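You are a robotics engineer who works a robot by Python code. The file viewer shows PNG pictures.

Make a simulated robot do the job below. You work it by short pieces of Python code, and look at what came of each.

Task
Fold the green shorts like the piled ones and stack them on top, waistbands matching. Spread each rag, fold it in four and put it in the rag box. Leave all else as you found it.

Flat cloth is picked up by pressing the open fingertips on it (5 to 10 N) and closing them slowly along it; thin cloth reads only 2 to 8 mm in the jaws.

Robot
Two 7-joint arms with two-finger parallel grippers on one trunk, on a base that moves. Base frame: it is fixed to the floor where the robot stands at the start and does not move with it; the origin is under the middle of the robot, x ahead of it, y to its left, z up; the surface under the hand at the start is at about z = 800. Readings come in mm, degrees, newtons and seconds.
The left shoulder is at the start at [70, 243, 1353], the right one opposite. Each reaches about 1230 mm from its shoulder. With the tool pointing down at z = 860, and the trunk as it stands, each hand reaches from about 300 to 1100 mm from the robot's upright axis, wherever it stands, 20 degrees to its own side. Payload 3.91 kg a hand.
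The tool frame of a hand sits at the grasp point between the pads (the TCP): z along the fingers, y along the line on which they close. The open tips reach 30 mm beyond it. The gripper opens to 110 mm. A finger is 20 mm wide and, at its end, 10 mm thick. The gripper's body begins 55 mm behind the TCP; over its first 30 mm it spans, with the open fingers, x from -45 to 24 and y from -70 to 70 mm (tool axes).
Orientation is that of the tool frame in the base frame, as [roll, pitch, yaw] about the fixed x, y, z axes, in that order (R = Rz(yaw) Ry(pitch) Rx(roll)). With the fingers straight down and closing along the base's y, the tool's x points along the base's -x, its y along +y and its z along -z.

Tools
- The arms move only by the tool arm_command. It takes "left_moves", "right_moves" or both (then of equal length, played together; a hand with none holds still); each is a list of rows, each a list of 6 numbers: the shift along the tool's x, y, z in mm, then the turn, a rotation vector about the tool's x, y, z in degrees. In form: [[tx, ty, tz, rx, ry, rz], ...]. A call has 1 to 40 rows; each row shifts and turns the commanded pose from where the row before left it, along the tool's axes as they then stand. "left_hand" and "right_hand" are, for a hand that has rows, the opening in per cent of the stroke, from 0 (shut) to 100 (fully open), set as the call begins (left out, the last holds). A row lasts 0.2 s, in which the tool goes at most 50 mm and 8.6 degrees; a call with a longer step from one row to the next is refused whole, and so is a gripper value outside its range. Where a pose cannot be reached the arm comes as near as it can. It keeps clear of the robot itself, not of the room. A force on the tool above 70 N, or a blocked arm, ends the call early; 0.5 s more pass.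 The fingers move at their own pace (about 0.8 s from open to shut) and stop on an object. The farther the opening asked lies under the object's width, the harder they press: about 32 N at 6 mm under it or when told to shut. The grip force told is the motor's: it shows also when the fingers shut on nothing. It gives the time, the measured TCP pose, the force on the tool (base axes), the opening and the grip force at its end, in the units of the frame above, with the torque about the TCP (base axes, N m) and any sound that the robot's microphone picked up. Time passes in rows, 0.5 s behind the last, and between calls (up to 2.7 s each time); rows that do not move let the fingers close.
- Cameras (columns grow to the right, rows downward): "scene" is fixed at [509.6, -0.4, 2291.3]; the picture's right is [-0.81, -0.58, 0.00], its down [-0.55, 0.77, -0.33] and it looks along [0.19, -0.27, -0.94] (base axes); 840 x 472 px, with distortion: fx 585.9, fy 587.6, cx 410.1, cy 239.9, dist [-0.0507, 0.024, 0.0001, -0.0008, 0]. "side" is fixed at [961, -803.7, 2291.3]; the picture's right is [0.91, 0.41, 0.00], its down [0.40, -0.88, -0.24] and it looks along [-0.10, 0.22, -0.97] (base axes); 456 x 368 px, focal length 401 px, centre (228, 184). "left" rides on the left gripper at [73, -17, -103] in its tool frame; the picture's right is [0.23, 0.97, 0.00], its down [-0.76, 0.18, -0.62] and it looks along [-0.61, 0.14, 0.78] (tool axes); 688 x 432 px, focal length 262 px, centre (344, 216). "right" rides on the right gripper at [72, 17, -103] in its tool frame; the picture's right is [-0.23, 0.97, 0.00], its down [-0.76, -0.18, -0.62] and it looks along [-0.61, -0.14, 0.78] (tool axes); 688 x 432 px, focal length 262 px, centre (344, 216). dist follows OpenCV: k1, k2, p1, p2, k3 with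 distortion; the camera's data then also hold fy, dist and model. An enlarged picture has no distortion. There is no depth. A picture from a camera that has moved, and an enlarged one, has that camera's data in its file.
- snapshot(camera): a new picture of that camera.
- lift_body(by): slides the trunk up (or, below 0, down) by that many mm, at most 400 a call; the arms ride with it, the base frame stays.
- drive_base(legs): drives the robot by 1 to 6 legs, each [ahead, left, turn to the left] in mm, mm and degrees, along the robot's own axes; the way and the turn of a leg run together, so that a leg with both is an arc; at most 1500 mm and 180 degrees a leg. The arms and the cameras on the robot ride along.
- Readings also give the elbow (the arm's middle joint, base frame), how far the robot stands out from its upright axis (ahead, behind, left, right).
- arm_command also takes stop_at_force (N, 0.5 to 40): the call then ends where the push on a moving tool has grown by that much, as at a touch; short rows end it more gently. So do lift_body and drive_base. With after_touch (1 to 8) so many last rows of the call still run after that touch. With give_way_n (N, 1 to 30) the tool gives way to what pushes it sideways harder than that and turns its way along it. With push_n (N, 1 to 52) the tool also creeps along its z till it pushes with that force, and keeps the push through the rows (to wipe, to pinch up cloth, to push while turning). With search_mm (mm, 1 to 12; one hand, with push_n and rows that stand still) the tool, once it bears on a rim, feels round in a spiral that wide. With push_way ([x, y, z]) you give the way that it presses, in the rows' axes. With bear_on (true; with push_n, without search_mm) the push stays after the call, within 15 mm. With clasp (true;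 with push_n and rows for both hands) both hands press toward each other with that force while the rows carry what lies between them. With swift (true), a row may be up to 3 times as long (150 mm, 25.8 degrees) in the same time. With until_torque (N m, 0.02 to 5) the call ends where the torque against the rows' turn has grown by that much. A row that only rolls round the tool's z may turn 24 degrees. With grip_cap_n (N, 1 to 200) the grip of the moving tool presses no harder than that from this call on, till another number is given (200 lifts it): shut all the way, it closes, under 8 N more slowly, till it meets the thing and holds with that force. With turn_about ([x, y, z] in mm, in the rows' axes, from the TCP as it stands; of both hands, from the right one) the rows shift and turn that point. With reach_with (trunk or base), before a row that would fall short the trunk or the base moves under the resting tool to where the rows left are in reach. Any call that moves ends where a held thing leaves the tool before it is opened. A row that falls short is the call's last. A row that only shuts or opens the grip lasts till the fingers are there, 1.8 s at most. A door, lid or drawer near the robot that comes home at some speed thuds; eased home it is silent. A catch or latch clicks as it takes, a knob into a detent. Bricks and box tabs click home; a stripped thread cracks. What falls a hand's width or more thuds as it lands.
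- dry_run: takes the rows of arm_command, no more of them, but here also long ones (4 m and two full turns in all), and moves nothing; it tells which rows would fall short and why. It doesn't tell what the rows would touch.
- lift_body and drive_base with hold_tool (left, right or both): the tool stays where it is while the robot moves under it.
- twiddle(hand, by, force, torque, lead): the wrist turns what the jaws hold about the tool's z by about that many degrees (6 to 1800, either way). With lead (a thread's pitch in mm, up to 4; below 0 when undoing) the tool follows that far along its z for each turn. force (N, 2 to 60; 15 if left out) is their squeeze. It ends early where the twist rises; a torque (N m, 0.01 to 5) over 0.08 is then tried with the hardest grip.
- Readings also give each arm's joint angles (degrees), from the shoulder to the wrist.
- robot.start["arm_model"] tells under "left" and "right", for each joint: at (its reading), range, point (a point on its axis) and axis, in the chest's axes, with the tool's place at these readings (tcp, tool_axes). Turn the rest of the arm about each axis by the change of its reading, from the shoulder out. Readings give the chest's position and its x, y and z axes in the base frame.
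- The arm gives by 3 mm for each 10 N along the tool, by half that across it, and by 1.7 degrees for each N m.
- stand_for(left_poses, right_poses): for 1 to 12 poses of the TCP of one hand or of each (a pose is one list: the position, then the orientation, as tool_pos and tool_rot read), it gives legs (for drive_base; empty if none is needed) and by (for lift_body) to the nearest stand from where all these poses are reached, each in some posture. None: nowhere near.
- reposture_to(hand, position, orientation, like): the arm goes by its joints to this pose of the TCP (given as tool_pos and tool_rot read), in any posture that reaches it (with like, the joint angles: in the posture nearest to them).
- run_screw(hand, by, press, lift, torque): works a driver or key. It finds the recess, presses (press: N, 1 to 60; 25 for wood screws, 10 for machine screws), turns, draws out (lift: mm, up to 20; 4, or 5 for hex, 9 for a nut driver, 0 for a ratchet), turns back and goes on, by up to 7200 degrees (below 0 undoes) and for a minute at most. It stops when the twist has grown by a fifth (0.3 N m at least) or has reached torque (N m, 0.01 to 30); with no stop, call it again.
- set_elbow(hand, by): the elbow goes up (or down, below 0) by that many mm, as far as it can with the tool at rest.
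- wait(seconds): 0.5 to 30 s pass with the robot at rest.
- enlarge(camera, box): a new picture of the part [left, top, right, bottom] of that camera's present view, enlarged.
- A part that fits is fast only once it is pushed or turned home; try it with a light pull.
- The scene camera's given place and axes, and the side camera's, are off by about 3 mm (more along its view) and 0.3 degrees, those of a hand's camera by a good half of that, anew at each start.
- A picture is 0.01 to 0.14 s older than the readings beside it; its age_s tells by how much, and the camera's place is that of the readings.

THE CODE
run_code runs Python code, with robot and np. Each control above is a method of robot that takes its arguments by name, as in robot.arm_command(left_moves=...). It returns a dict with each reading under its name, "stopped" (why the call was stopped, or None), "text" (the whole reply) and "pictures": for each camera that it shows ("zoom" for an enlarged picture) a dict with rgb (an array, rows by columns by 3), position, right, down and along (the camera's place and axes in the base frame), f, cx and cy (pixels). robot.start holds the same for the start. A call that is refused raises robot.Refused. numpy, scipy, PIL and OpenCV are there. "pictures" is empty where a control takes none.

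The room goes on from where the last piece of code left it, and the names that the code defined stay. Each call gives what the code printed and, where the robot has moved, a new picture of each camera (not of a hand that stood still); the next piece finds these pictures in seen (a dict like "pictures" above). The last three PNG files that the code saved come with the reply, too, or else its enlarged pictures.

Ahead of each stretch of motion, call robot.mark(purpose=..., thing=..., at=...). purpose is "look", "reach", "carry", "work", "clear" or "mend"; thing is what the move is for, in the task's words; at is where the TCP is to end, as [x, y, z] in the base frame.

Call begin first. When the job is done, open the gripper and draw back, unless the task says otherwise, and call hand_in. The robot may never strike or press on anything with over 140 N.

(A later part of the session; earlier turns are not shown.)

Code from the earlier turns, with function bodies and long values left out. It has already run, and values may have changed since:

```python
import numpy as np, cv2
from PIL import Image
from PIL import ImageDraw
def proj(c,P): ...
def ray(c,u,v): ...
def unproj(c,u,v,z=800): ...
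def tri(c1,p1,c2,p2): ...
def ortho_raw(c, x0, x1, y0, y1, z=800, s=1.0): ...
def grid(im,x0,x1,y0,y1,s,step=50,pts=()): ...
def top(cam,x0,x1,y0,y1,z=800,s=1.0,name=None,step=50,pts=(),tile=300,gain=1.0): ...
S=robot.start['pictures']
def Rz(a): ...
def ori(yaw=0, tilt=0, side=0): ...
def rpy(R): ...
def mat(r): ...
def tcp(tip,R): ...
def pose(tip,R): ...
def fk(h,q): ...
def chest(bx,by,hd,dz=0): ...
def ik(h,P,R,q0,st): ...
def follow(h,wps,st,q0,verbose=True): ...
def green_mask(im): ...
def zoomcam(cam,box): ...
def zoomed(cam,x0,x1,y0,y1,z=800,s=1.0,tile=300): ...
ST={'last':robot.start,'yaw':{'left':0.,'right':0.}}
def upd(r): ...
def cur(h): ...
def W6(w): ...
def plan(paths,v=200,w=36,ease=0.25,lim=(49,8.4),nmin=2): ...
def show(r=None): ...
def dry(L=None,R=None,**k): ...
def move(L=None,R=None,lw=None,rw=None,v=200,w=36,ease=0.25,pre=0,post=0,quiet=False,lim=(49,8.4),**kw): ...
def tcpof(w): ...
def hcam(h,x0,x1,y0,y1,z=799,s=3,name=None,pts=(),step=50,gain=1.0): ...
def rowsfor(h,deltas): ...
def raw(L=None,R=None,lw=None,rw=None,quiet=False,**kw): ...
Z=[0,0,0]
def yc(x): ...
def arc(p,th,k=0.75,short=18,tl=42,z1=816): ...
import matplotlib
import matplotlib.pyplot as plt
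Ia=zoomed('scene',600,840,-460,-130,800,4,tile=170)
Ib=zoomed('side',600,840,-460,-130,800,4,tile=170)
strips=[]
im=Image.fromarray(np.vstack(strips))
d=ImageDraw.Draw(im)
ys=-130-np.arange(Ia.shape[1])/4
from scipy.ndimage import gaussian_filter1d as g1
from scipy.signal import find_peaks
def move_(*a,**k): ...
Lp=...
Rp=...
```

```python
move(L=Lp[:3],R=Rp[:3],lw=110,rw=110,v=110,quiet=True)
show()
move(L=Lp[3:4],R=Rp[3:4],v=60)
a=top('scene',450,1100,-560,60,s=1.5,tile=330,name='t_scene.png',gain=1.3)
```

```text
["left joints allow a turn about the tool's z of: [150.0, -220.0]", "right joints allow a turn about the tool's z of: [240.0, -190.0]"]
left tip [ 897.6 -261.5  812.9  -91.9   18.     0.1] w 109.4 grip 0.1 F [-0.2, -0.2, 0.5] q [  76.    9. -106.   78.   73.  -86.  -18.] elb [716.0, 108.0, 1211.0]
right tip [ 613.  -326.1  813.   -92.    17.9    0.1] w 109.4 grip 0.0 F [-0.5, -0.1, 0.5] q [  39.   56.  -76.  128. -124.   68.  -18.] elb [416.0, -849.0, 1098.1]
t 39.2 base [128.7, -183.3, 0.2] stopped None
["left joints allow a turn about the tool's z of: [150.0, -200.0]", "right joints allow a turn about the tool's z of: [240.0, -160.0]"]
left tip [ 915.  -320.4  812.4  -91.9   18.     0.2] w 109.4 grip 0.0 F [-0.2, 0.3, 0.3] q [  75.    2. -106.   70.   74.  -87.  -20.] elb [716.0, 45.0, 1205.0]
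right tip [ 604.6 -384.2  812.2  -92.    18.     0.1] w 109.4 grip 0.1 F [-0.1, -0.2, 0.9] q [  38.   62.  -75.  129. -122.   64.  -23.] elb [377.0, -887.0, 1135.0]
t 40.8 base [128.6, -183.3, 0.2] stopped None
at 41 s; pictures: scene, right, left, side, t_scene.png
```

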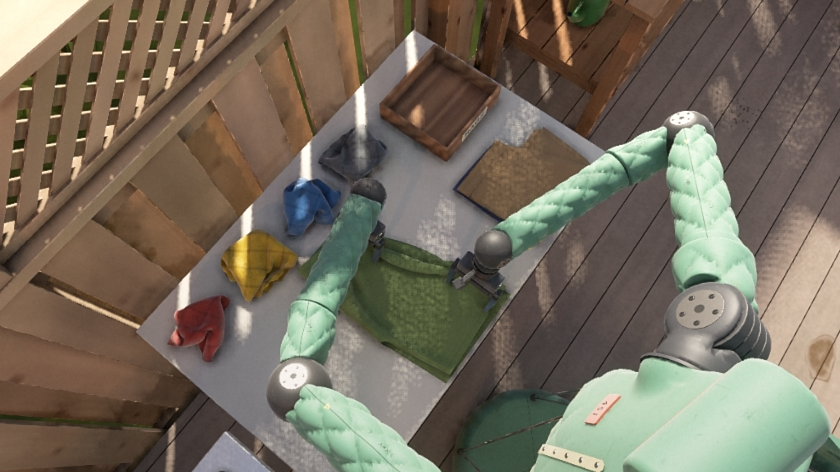

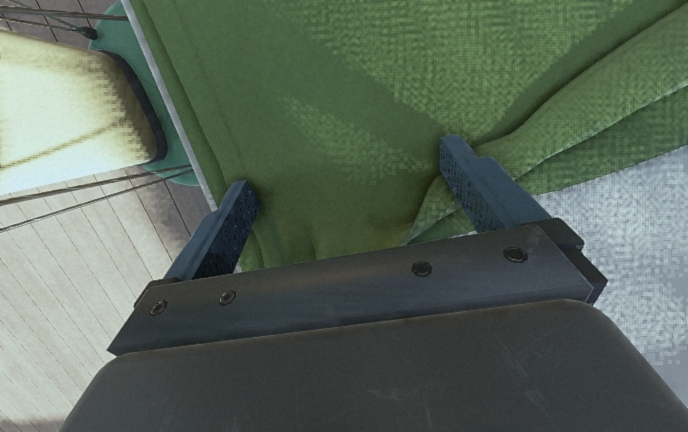

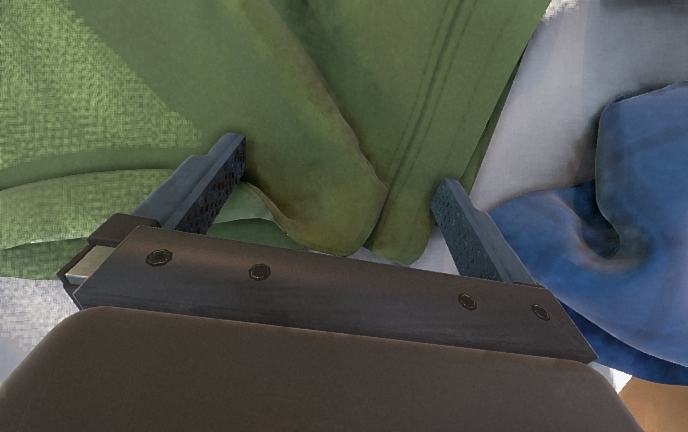

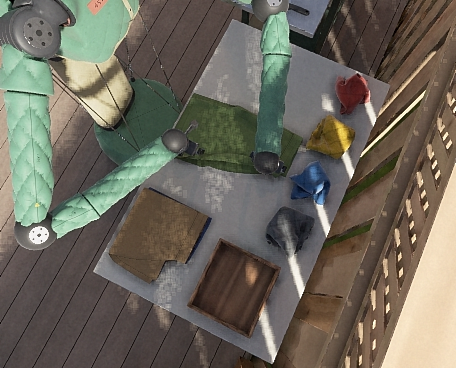

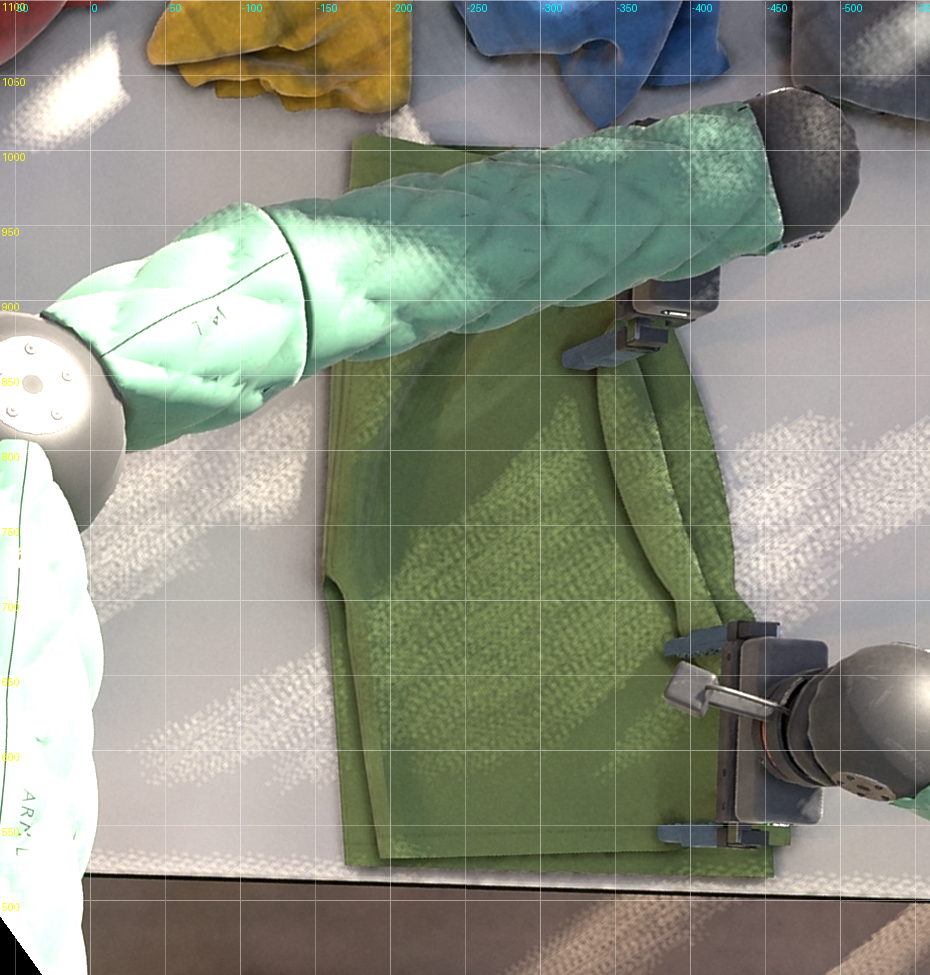

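```python
move(L=[[918,-368,813,-92,18],[915,-395,822,-92,18],[900,-395,865,-92,12]],R=[[602,-432,813,-92,18],[604,-460,822,-92,18],[625,-465,865,-92,12]],v=70)
a=top('side',450,1100,-560,60,s=1.5,tile=330,name='t_side.png',gain=1.3)
a=top('scene',450,1100,-560,60,s=1.5,tile=330,name='t_scene.png',gain=1.3)
```

```text
["left joints allow a turn about the tool's z of: [150.0, -220.0]", "right joints allow a turn about the tool's z of: [200.0, -140.0]"]
left tip [ 899.6 -394.8  864.7  -92.2   12.4   -0.3] w 109.4 grip 0.1 F [-0.2, -0.1, -0.2] q [  77.   -1. -101.   71.   76.  -87.  -18.] elb [719.0, 16.0, 1220.0]
right tip [ 624.5 -465.8  865.   -92.2   12.1   -0.2] w 109.4 grip 0.1 F [-0.6, -0.2, 0.4] q [  43.   70.  -74.  131. -115.   68.  -28.] elb [353.0, -920.0, 1199.0]
t 43.3 base [128.6, -183.4, 0.2] stopped None
at 43 s; pictures: scene, right, left, side, t_side.png, t_scene.png
```

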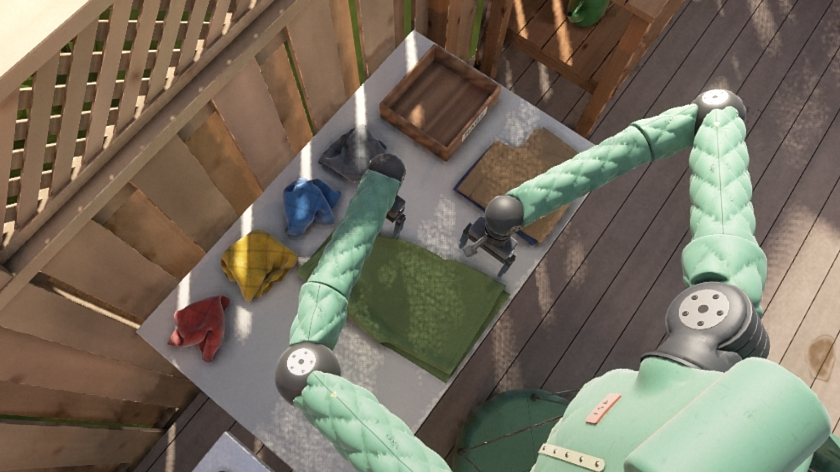

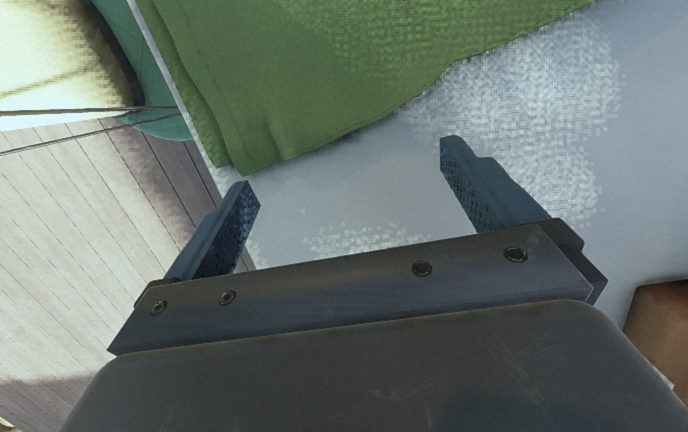

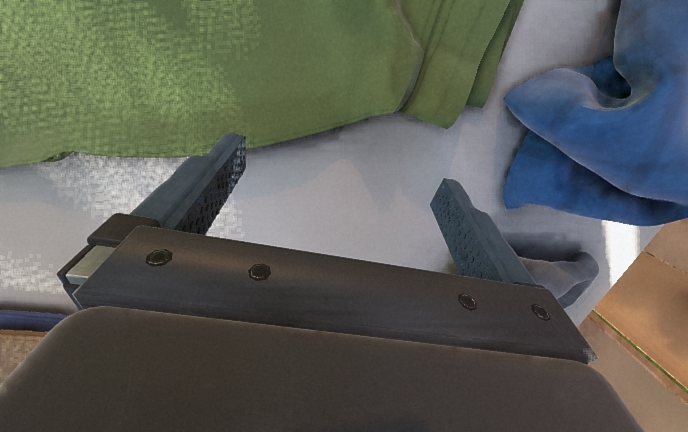

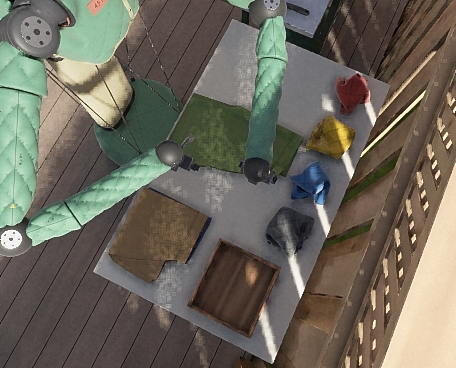

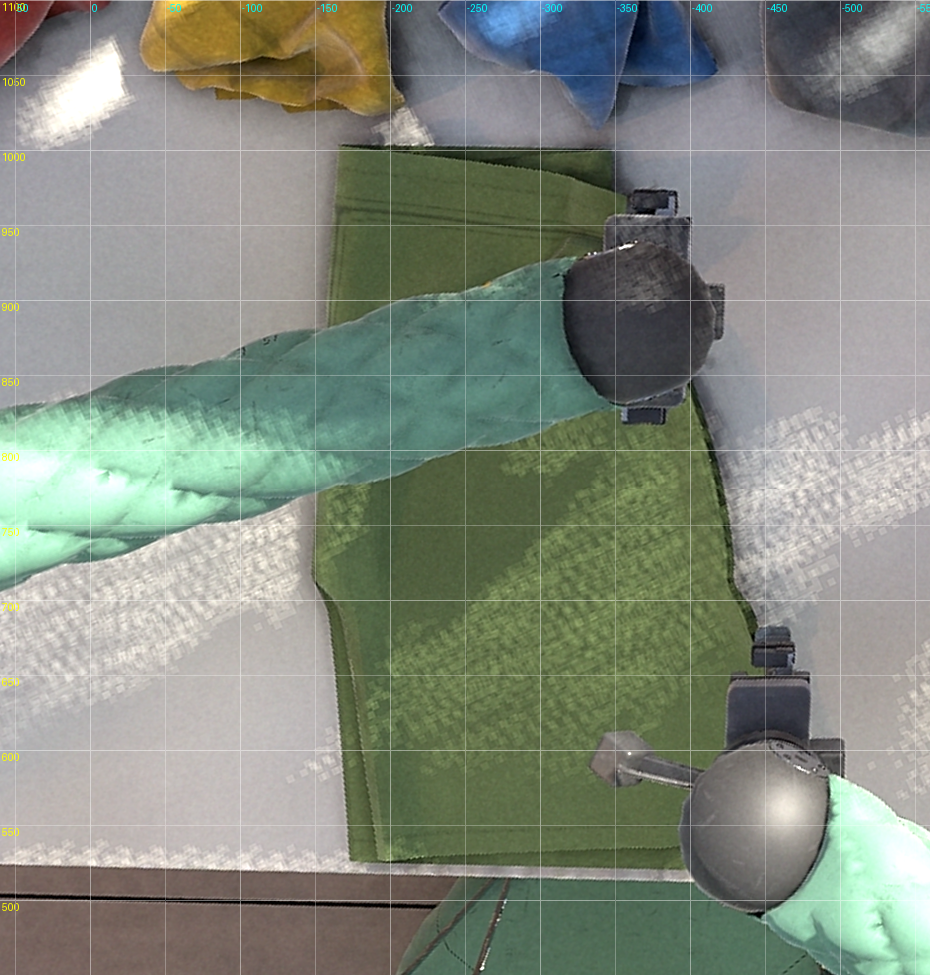

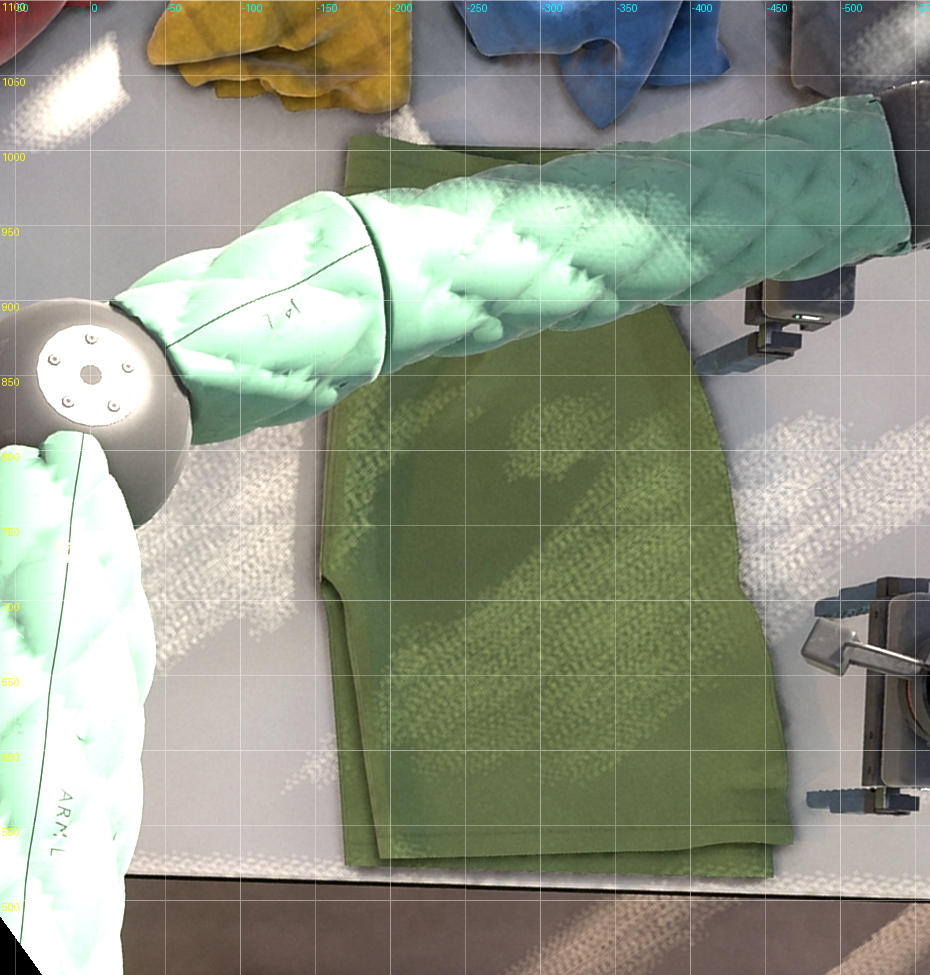

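```python
def _extra(r): 
    ex=[l for l in r['text'].split('\n') if not l.startswith(('left_','right_','time','trunk','robot x','stands','chest','left joints','right joints'))]
    if ex: print(ex)
def move(L=None,R=None,lw=None,rw=None,v=200,w=36,ease=0.25,pre=0,post=0,quiet=False,lim=(49,8.4),**kw):
    paths={h:p for h,p in (('left',L),('right',R)) if p is not None}
    rows,end=plan(paths,v,w,ease,lim)
    rows={h:np.vstack([np.zeros((pre,6)),rows[h],np.zeros((post,6))]) for h in rows}
    N=len(next(iter(rows.values())))
    for i in range(0,N,40):
        a={h+'_moves':rows[h][i:i+40].tolist() for h in rows}
        if lw is not None and 'left' in rows: a['left_hand']=min(100,lw/1.1)
        if rw is not None and 'right' in rows: a['right_hand']=min(100,rw/1.1)
        r=upd(robot.arm_command(**a,**kw))
        if r['stopped']: print('STOPPED',r['stopped']); break
    for h in end:
        ST['yaw'][h]=end[h][3]
        e=cur(h)-end[h]
        if np.abs(e).max()>3: print('OFF',h,e.round(1))
    _extra(r)
    if not quiet: show()
    return r
for st in [(60,-600,0,0),(40,-560,0,0)]:
    print(st)
    follow('left',[([810,-655,1110],ori(-92,0,-25)),([680,-655,960],ori(-92,0,-35)),([545,-655,835],ori(-92,0,-40))],st,[60,37,-77,84,67,-82,-46])
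    follow('right',[([805,-868,1110],ori(-92,0,-25)),([675,-868,960],ori(-92,0,-35)),([540,-868,835],ori(-92,0,-40))],st,ST['last']['right_joint angles'])
print(unproj(S['scene'],580,135,0),unproj(S['scene'],645,15,800),unproj(S['scene'],645,15,1000))
robot.mark(purpose='reach',thing='green shorts',at=tcpof([726,-192,806,-92]))
Lp=[[800,-270,870,-92,5],[730,-196,845,-92,0],[726,-192,818,-92,0]]
Rp=[[670,-440,865,-92,5],[715,-407,845,-92,0],[719,-404,818,-92,0]]
dry(L=Lp,R=Rp)
```

```text
(60, -600, 0, 0)
left [ 810 -655 1110] q [ 76.  25. -78. 110.  55. -95. -12.] err 0.0 0.0 elb [ 623. -166. 1233.]
left [ 680 -655  960] q [ 66.  26. -93. 124.  30. -94.   4.] err 0.0 0.0 elb [ 588. -151. 1149.]
left [ 545 -655  835] q [  55.   24. -106.  127.    8.  -99.   15.] err 0.0 0.0 elb [ 540. -171. 1051.]
right [ 805 -868 1110] q [  68.   57.  -69.  120. -121.   86.  -28.] err 0.0 0.0 elb [  436. -1277.  1246.]
right [ 675 -868  960] q [  52.   65.  -78.  135. -151.   76.  -13.] err 0.0 0.0 elb [  343. -1316.  1197.]
right [ 540 -868  835] q [ -25.  -15.   17.  138. -162.   72. -115.] err 21.0 8.6 elb [ -60. -714.  862.]
(40, -560, 0, 0)
left [ 810 -655 1110] q [ 76.  20. -79. 105.  54. -94. -12.] err 0.0 0.0 elb [ 617. -167. 1236.]
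left [ 680 -655  960] q [ 67.  22. -93. 119.  31. -93.   4.] err 0.0 0.0 elb [ 586. -151. 1153.]
left [ 545 -655  835] q [  57.   19. -106.  123.   11.  -98.   16.] err 0.0 0.0 elb [ 542. -172. 1060.]
right [ 805 -868 1110] q [  68.   59.  -68.  117. -120.   84.  -33.] err 0.0 0.0 elb [  398. -1250.  1249.]
right [ 675 -868  960] q [  51.   68.  -75.  132. -149.   71.  -17.] err 0.0 0.0 elb [  299. -1291.  1212.]
right [ 540 -868  835] q [ -25.    7.   10.  136. -162.   72.  -92.] err 15.4 6.3 elb [ -80. -877.  851.]
[  650.32 -1489.41     0.  ] [  648.41 -1466.1    800.  ] [  629.79 -1269.53  1000.  ]
10 every row is in reach
at 43 s; pictures: scene, side
```

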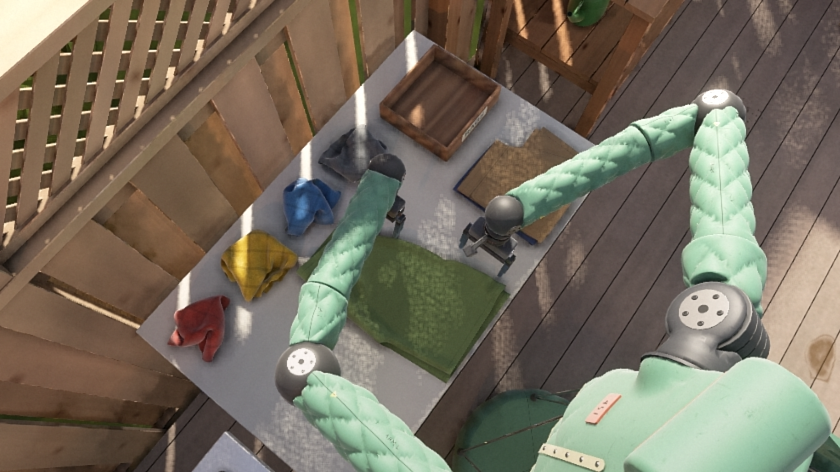

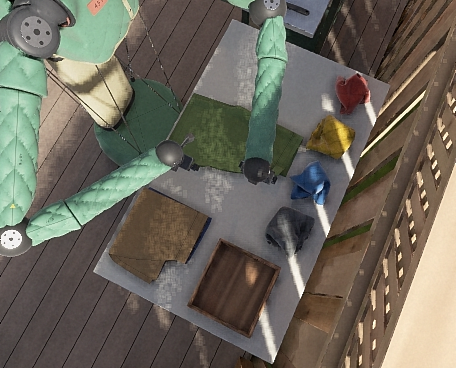

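```python
move(L=Lp,R=Rp,lw=60,rw=60,v=170,quiet=True)
def press(L=True,R=True,dz=5,n=7,f=7):
    rows=[[0,0,-dz]]+[Z]*n
    return raw(L=rows if L else None,R=rows if R else None,push_n=f)
r=press(dz=6,f=8)
```

```text
left tip [ 725.4 -192.6  804.6  -91.9   -0.2    0.1] w 59.8 grip 0.0 F [1.5, -0.3, 5.9] q [  70.   28. -104.  109.   65.  -74.   -5.] elb [657.0, 284.0, 1179.0]
right tip [ 719.2 -404.6  804.3  -92.1    0.1   -0. ] w 60.2 grip 0.0 F [-0.8, -0.8, 9.0] q [  47.   52.  -77.  117. -123.   82.  -24.] elb [464.0, -831.1, 1114.0]
t 48.3 base [128.6, -183.3, 0.2] stopped None
at 48 s; pictures: scene, right, left, side
```

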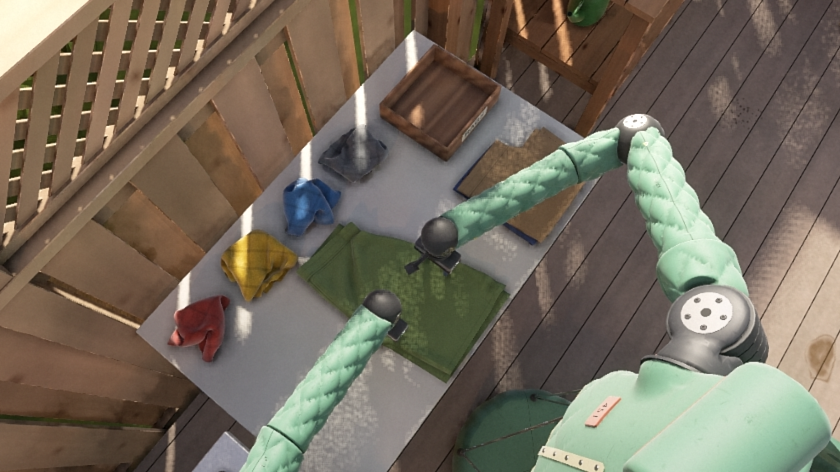

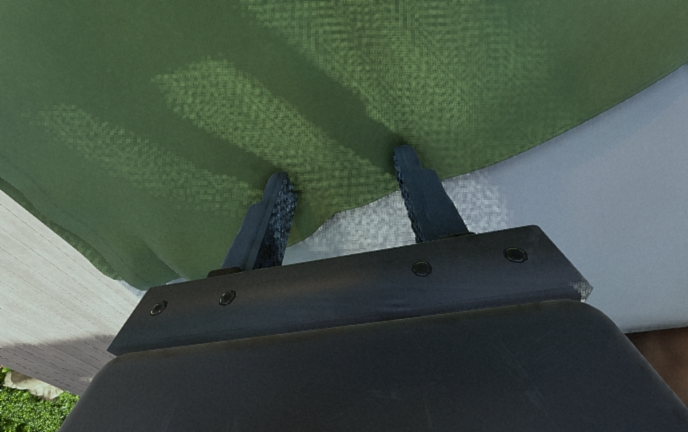

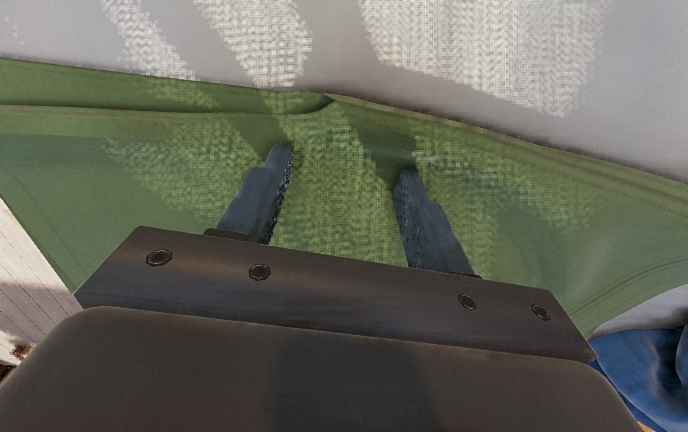

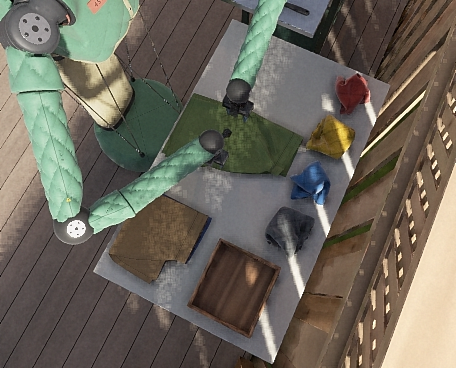

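```python
robot.mark(purpose='work',thing='green shorts',at=tcpof([725,-192,805,-92]))
r=raw(L=[Z]*3,R=[Z]*3,lw=0,rw=0,push_n=8,grip_cap_n=7.9)
a=top('side',450,1100,-560,60,s=1.5,tile=330,name='t_side.png',gain=1.3)
a=top('scene',450,1100,-560,60,s=1.5,tile=330,name='t_scene.png',gain=1.3)
```

```text
left tip [ 725.3 -192.9  804.5  -92.1   -0.3   -0.2] w 14.4 grip 5.5 F [0.9, -0.8, 7.7] q [  70.   28. -104.  109.   64.  -74.   -5.] elb [657.0, 284.0, 1178.0]
right tip [ 719.7 -404.6  804.7  -92.     0.1   -0.2] w 13.4 grip 5.9 F [1.0, -0.2, 9.4] q [  47.   52.  -77.  117. -123.   82.  -24.] elb [464.0, -831.1, 1114.0]
t 53.2 base [128.6, -183.3, 0.2] stopped None
at 53 s; pictures: scene, right, left, side, t_side.png, t_scene.png
```

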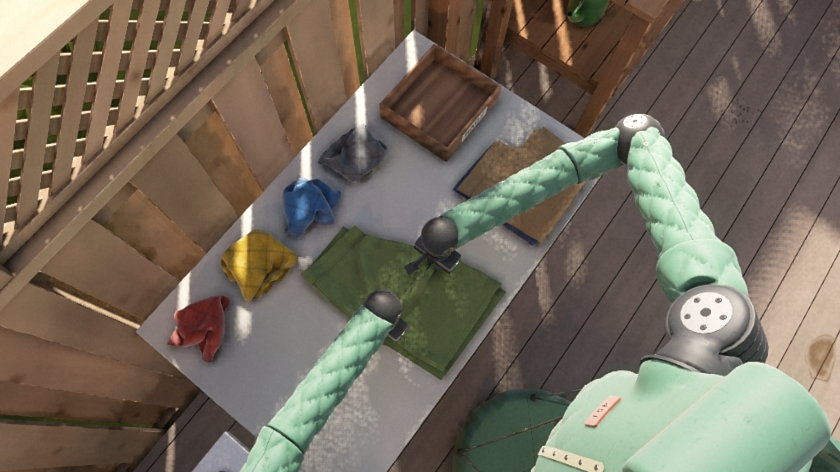

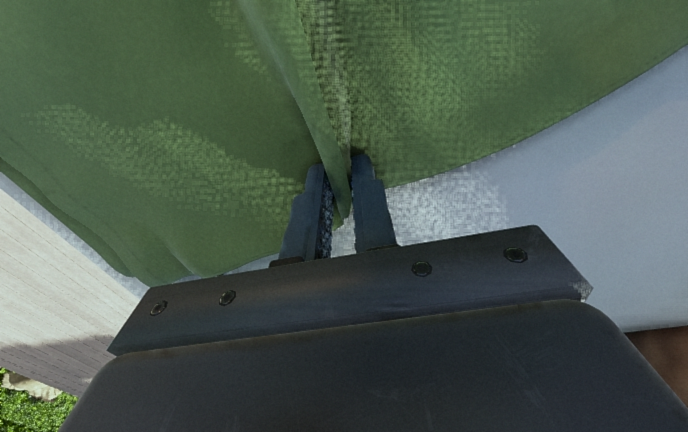

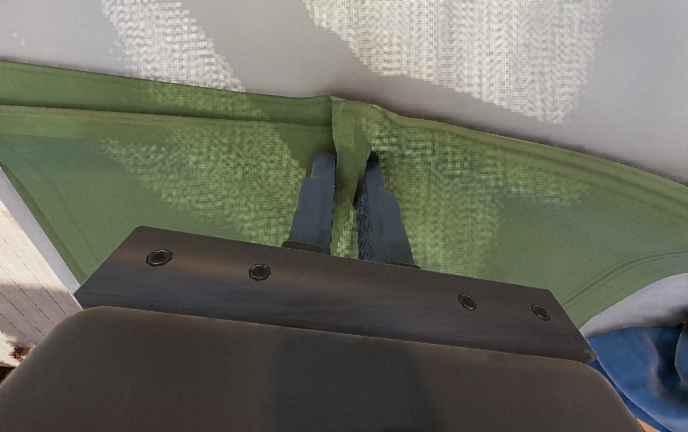

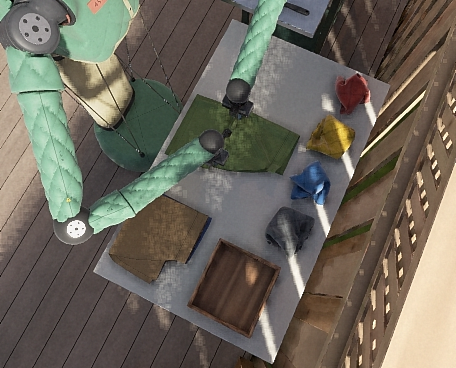

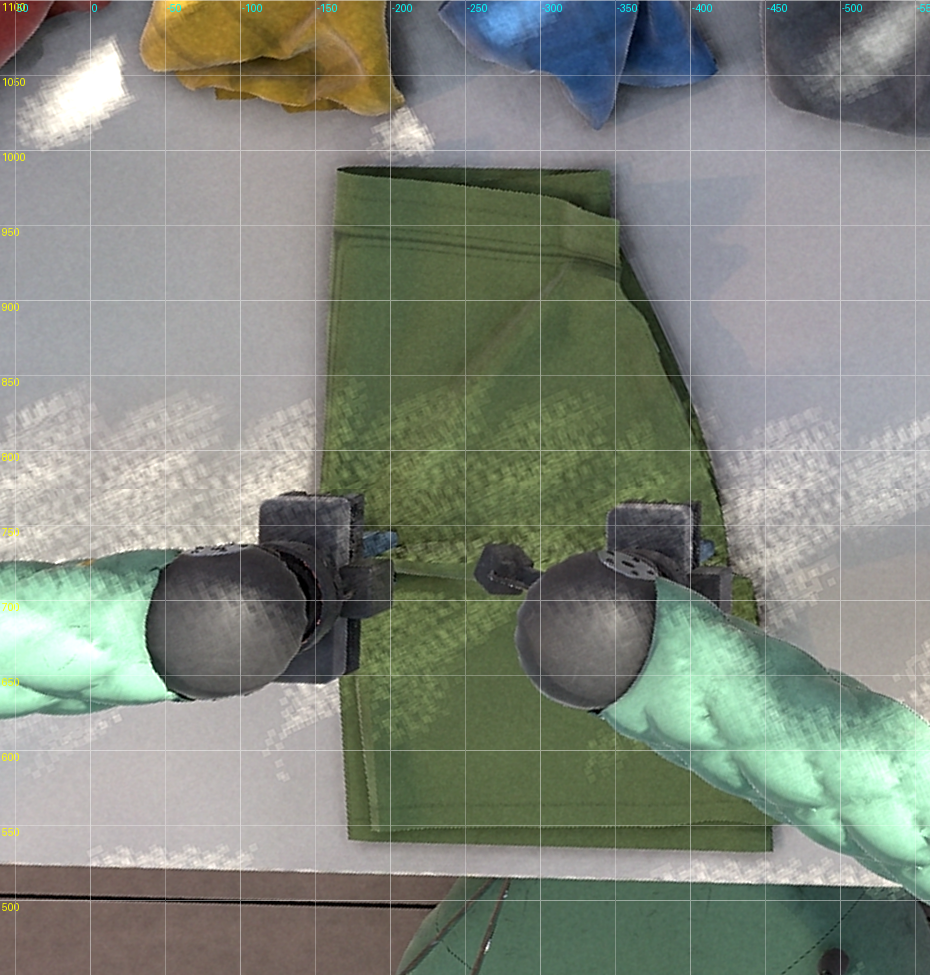

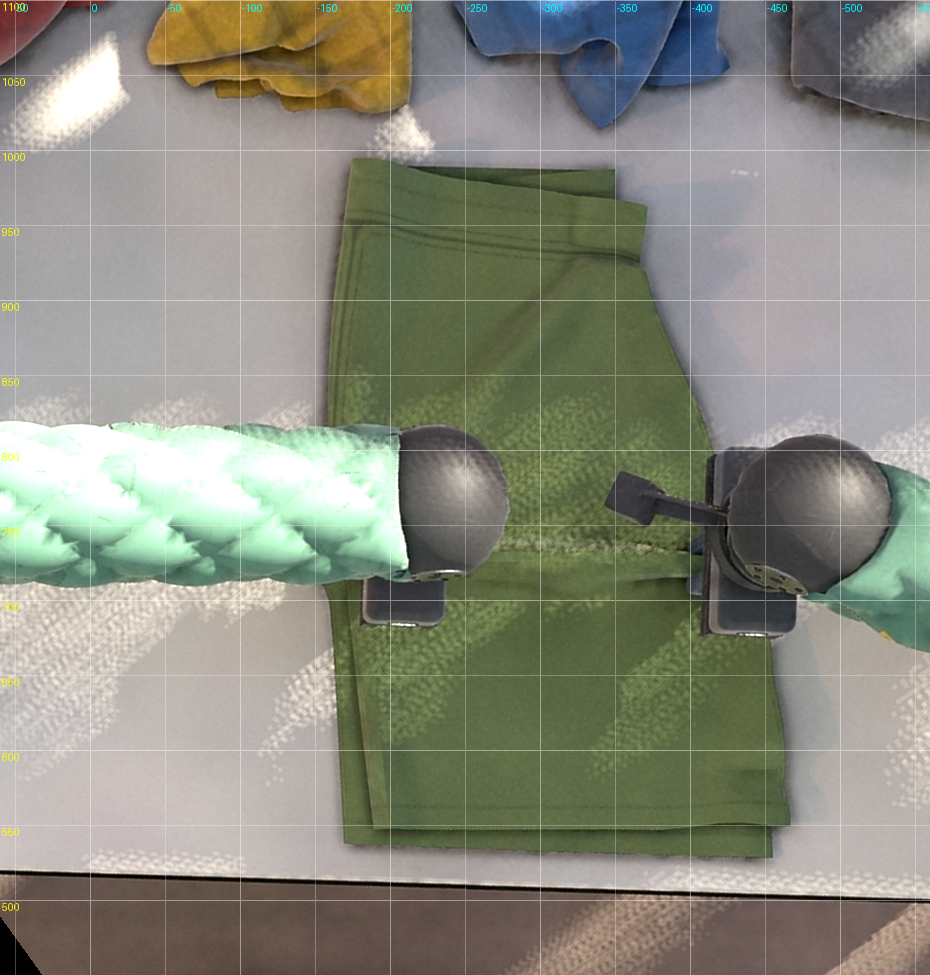

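```python
robot.mark(purpose='carry',thing='green shorts',at=tcpof([735,-192,1105,-92,0,-15]))
r=raw(L=[Z]*2,R=[Z]*2,lw=0,rw=0,grip_cap_n=200,quiet=True)
move(L=[[726,-192,890,-92,0,0]],R=[[720,-405,890,-92,0,0]],v=90)
a=top('side',450,1100,-560,60,s=1.5,tile=330,name='t_side.png',gain=1.3)
```

```text
OFF left [ 0.7 -0.2 -3.5  0.   0.   0.1]
OFF right [ 0.3  0.5 -3.1  0.1 -0.2  0.4]
left tip [ 726.7 -192.2  886.5  -92.     0.     0.1] w 7.7 grip 23.3 F [0.2, -1.5, -0.8] q [  75.   30. -101.  114.   70.  -79.   -4.] elb [665.0, 295.0, 1221.0]
right tip [ 720.3 -404.5  886.9  -91.9   -0.2    0.4] w 8.3 grip 16.8 F [-0.4, 0.9, -0.7] q [  51.   54.  -73.  122. -117.   89.  -23.] elb [473.0, -841.0, 1144.0]
t 55.7 base [128.6, -183.3, 0.2] stopped None
at 56 s; pictures: scene, right, left, side, t_side.png
```

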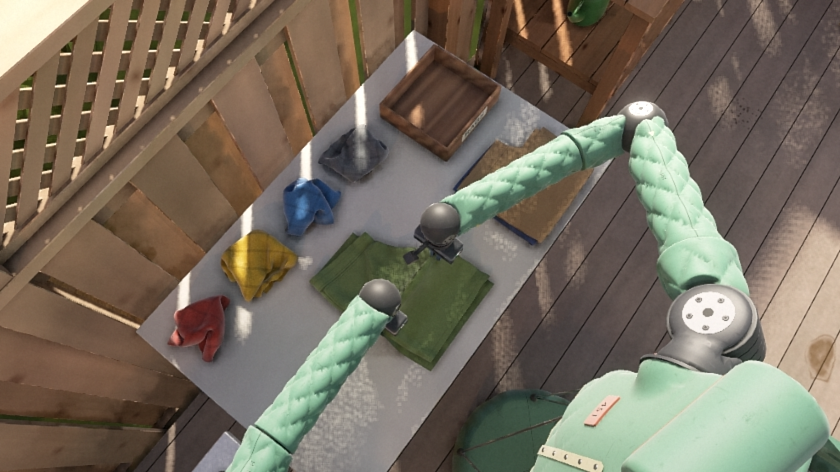

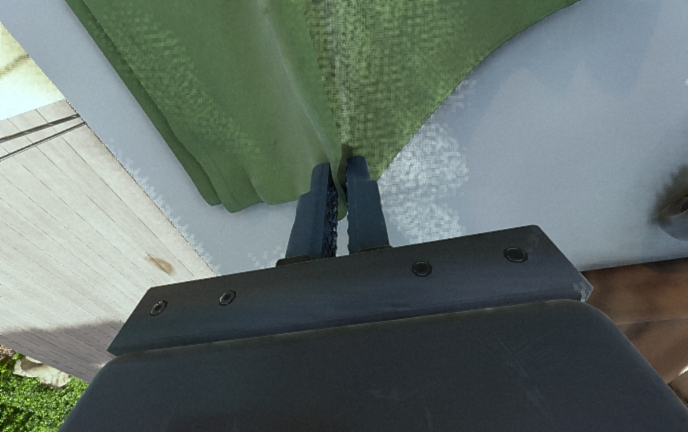

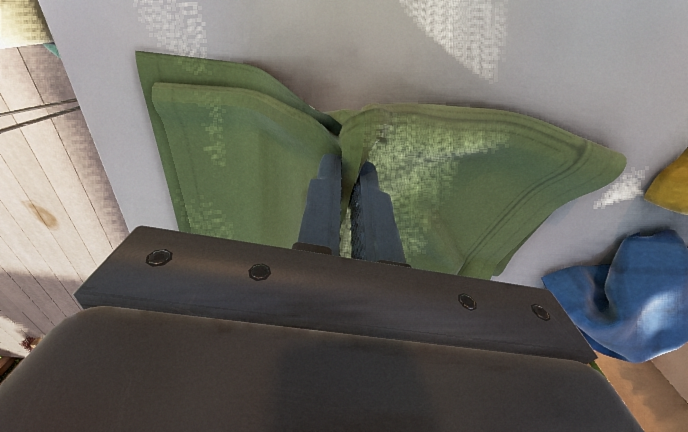

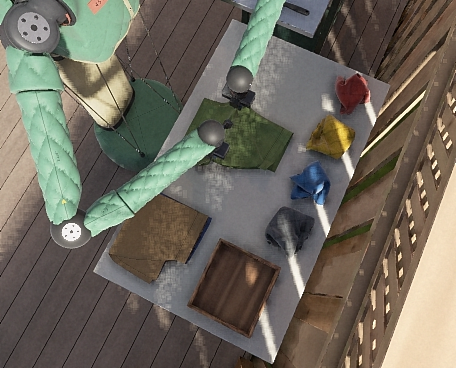

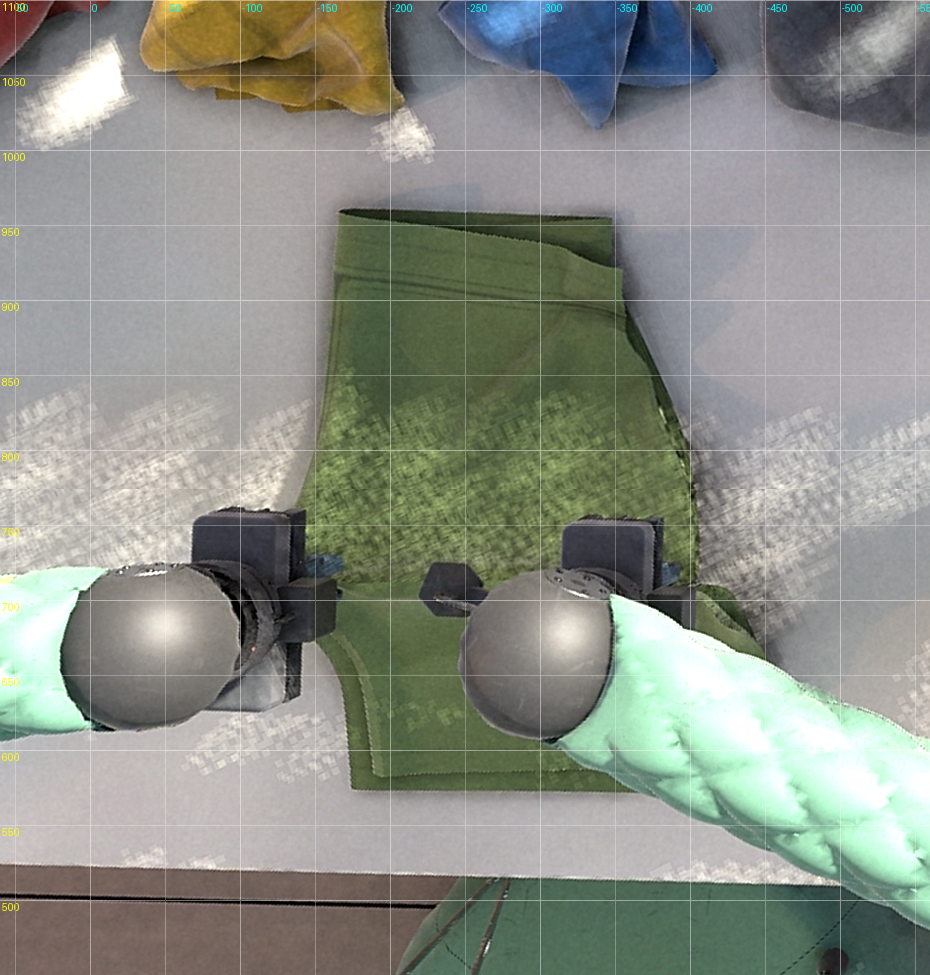

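```python
for st,sd in [((110,-600,0,0),-22),((50,-620,0,0),-28),((50,-680,0,0),-28),((100,-520,0,0),-25)]:
    print(st,sd)
    follow('left',[([815,-655,1100],ori(-92,0,-12)),([680,-655,960],ori(-92,0,-20)),([545,-655,835],ori(-92,0,sd))],st,ST['last']['left_joint angles'])
    follow('right',[([810,-868,1100],ori(-92,0,-12)),([675,-868,960],ori(-92,0,-20)),([540,-868,835],ori(-92,0,sd))],st,ST['last']['right_joint angles'])
```

```text
(110, -600, 0, 0) -22
left [ 815 -655 1100] q [ 90.  25. -94. 110.  77. -85.  -6.] err 0.0 0.0 elb [ 685. -161. 1350.]
left [ 680 -655  960] q [  80.   25. -104.  125.   53.  -85.   13.] err 0.0 0.0 elb [ 678. -166. 1257.]
left [ 545 -655  835] q [  68.   20. -114.  129.   33.  -90.   26.] err 0.0 0.0 elb [ 654. -201. 1141.]
right [ 810 -868 1100] q [  68.   57.  -68.  120. -109.   93.  -29.] err 0.0 0.0 elb [  486. -1277.  1246.]
right [ 675 -868  960] q [  54.   65.  -77.  136. -133.   81.  -16.] err 0.0 0.0 elb [  394. -1320.  1210.]
right [ 540 -868  835] q [  38.   68.  -86.  141. -160.   75.   -5.] err 0.0 0.0 elb [  328. -1331.  1169.]
(50, -620, 0, 0) -28
left [ 815 -655 1100] q [ 90.  26. -94. 103.  77. -83. -14.] err 0.0 0.0 elb [ 623. -176. 1348.]
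left [ 680 -655  960] q [  80.   27. -102.  120.   54.  -82.    6.] err 0.0 0.0 elb [ 607. -160. 1258.]
left [ 545 -655  835] q [  67.   25. -112.  127.   27.  -89.   21.] err 0.0 0.0 elb [ 580. -183. 1141.]
right [ 810 -868 1100] q [  70.   51.  -69.  112. -110.   93.  -32.] err 0.0 0.0 elb [  468. -1263.  1242.]
right [ 675 -868  960] q [  57.   60.  -77.  129. -131.   81.  -19.] err 0.0 0.0 elb [  378. -1313.  1198.]
right [ 540 -868  835] q [  60.   63. -107.  137. -162.   73.    4.] err 1.2 0.5 elb [  356. -1327.  1203.]
(50, -680, 0, 0) -28
left [ 815 -655 1100] q [ 90.  32. -94. 106.  77. -83. -17.] err 0.0 0.0 elb [ 599. -184. 1348.]
left [ 680 -655  960] q [  79.   35. -101.  123.   53.  -81.    2.] err 0.0 0.0 elb [ 576. -161. 1257.]
left [ 545 -655  835] q [  64.   33. -110.  131.   24.  -87.   16.] err 0.0 0.0 elb [ 541. -173. 1138.]
right [ 810 -868 1100] q [  72.   46.  -71.  111. -111.   94.  -27.] err 0.0 0.0 elb [  504. -1287.  1239.]
right [ 675 -868  960] q [  60.   53.  -80.  129. -132.   85.  -13.] err 0.0 0.0 elb [  428. -1335.  1184.]
right [ 540 -868  835] q [  61.   54. -108.  136. -162.   79.    9.] err 0.0 0.0 elb [  414. -1342.  1176.]
(100, -520, 0, 0) -25
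left [ 815 -655 1100] q [ 90.  17. -94. 103.  77. -85.  -5.] err 0.0 0.0 elb [ 699. -159. 1348.]
left [ 680 -655  960] q [  81.   15. -104.  118.   55.  -85.   15.] err 0.0 0.0 elb [ 694. -169. 1263.]
left [ 545 -655  835] q [  70.   10. -115.  122.   36.  -91.   30.] err 0.0 0.0 elb [ 670. -217. 1153.]
right [ 810 -868 1100] q [  66.   63.  -65.  117. -108.   90.  -37.] err 0.0 0.0 elb [  426. -1231.  1256.]
right [ 675 -868  960] q [  52.   74.  -73.  134. -130.   73.  -25.] err 0.0 0.0 elb [  320. -1273.  1247.]
right [ 540 -868  835] q [  29.   78.  -77.  139. -161.   64.  -10.] err 0.0 0.0 elb [  250. -1283.  1225.]
at 56 s; pictures: none, as the robot has not moved
```

```python
Lp=[[765,-196,1000,-92,0,-5],[822,-212,1105,-91,0,-10]]; Rp=[[759,-409,1000,-92,0,-5],[818,-425,1105,-91,0,-10]]
move(L=Lp,R=Rp,v=130)
a=top('side',450,1100,-560,60,s=1.2,tile=330,name='t_side.png',gain=1.3)
a=top('scene',450,1100,-660,60,s=1.2,tile=360,name='t_scene.png',gain=1.3)
```

```text
left tip [ 822.8 -211.7 1104.6  -91.    -0.2   -9.5] w 7.7 grip 23.0 F [0.0, -1.7, -1.4] q [ 89.  28. -92. 113.  78. -87.  -6.] elb [688.0, 285.0, 1344.0]
right tip [ 818.2 -425.1 1105.2  -91.4    0.1   -9.8] w 8.3 grip 17.8 F [-0.5, 1.7, -1.2] q [  66.   54.  -64.  122. -108.   98.  -27.] elb [517.0, -843.0, 1226.0]
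t 58.3 base [128.6, -183.3, 0.2] stopped None
at 61 s; pictures: scene, right, left, side, t_side.png, t_scene.png
```

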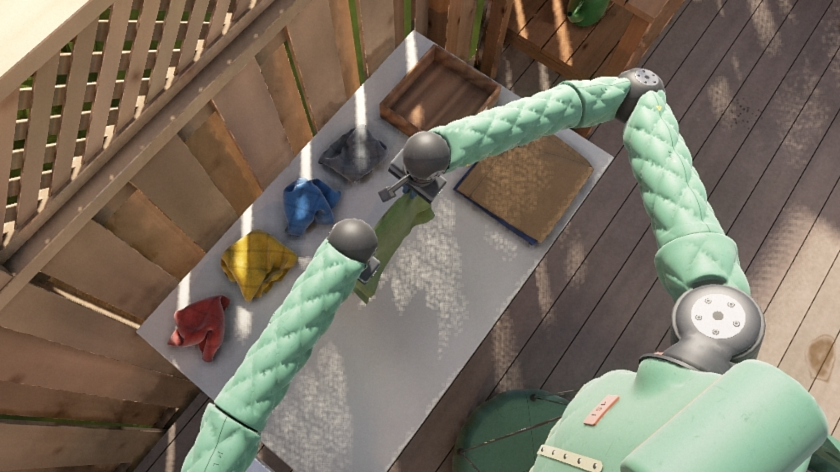

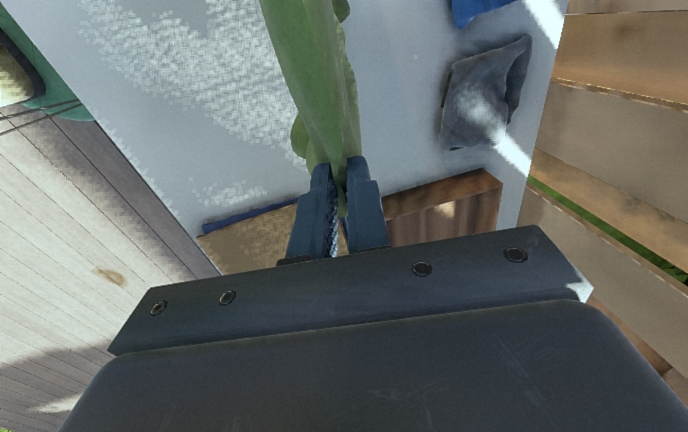

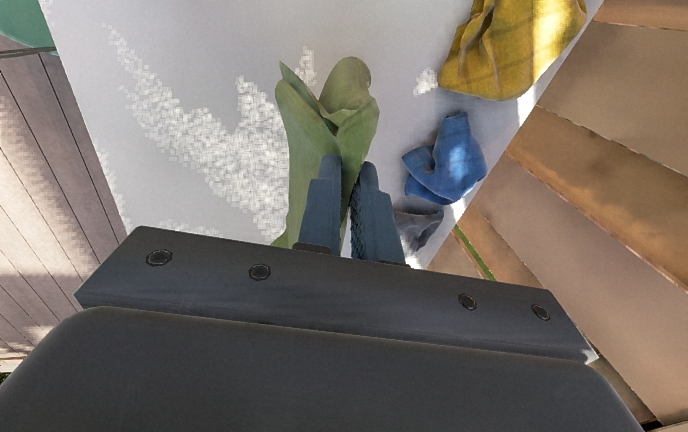

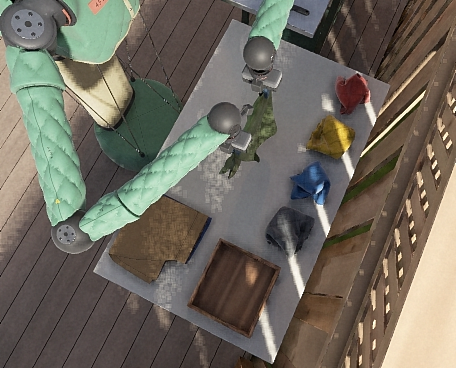

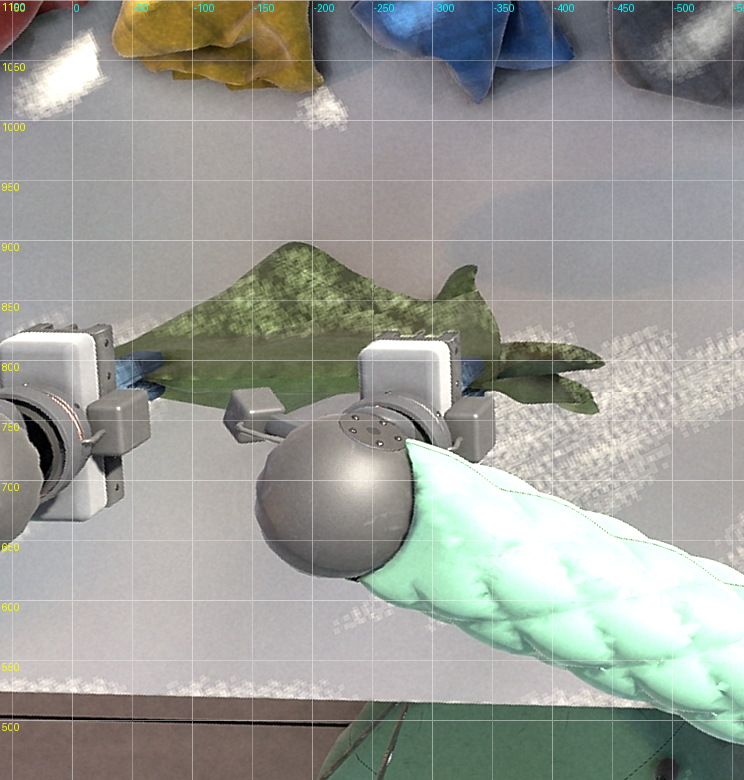

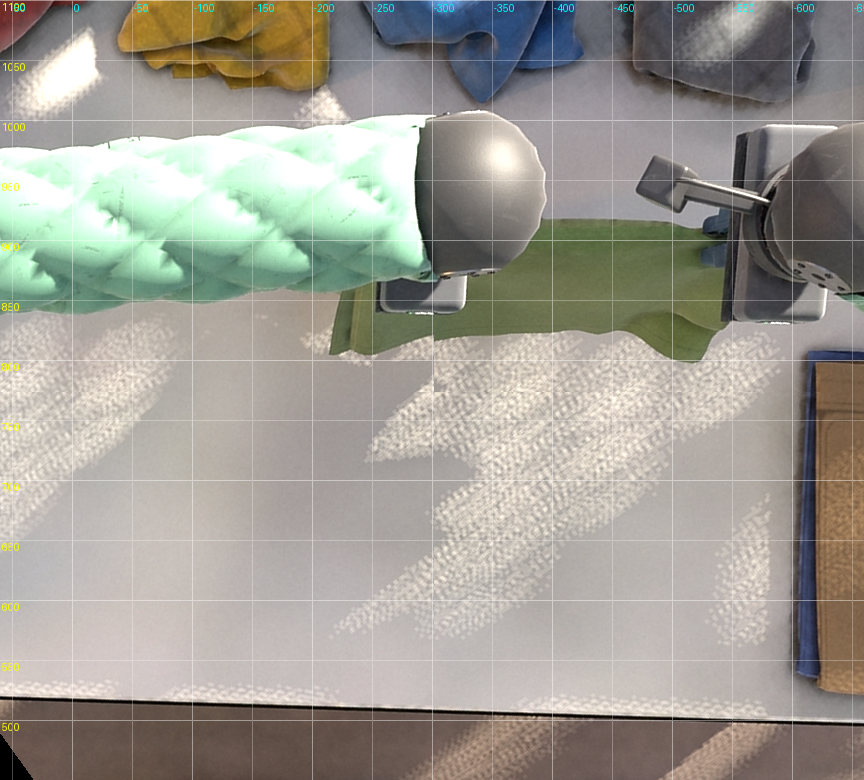

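```python
robot.mark(purpose='carry',thing='green shorts',at=tcpof([543,-655,838,-91,0,-25]))
r=upd(robot.drive_base(legs=[[-55,-443,0]])); show()
def lay(x,z,s): return [x,-655,z,-90.5,0,s],[x-2,-868,z,-90.5,0,s]
P=[lay(803,1090,-10),lay(798,1070,-10),lay(735,1003,-14),lay(660,930,-19),lay(590,870,-23),lay(545,840,-25)]
dry(L=[p[0] for p in P],R=[p[1] for p in P],v=100)
a=top('side',450,1000,-1000,-450,z=820,s=1.5,tile=280,name='t_side.png',gain=1.3)
```

```text
left tip [ 767.3 -646.7 1104.3  -91.4   -0.1   -9.5] w 7.7 grip 23.1 F [-0.1, -2.1, -1.5] q [ 89.  28. -92. 113.  78. -87.  -6.] elb [636.0, -148.0, 1344.0]
right tip [ 761.6 -860.1 1104.5  -91.2    0.   -10. ] w 8.3 grip 16.9 F [-0.3, 1.5, -1.4] q [  66.   54.  -64.  122. -108.   98.  -27.] elb [457.0, -1275.0, 1226.0]
t 64.6 base [70.5, -615.4, -0.2] stopped None
21 every row is in reach
at 65 s; pictures: scene, right, left, side, t_side.png
```

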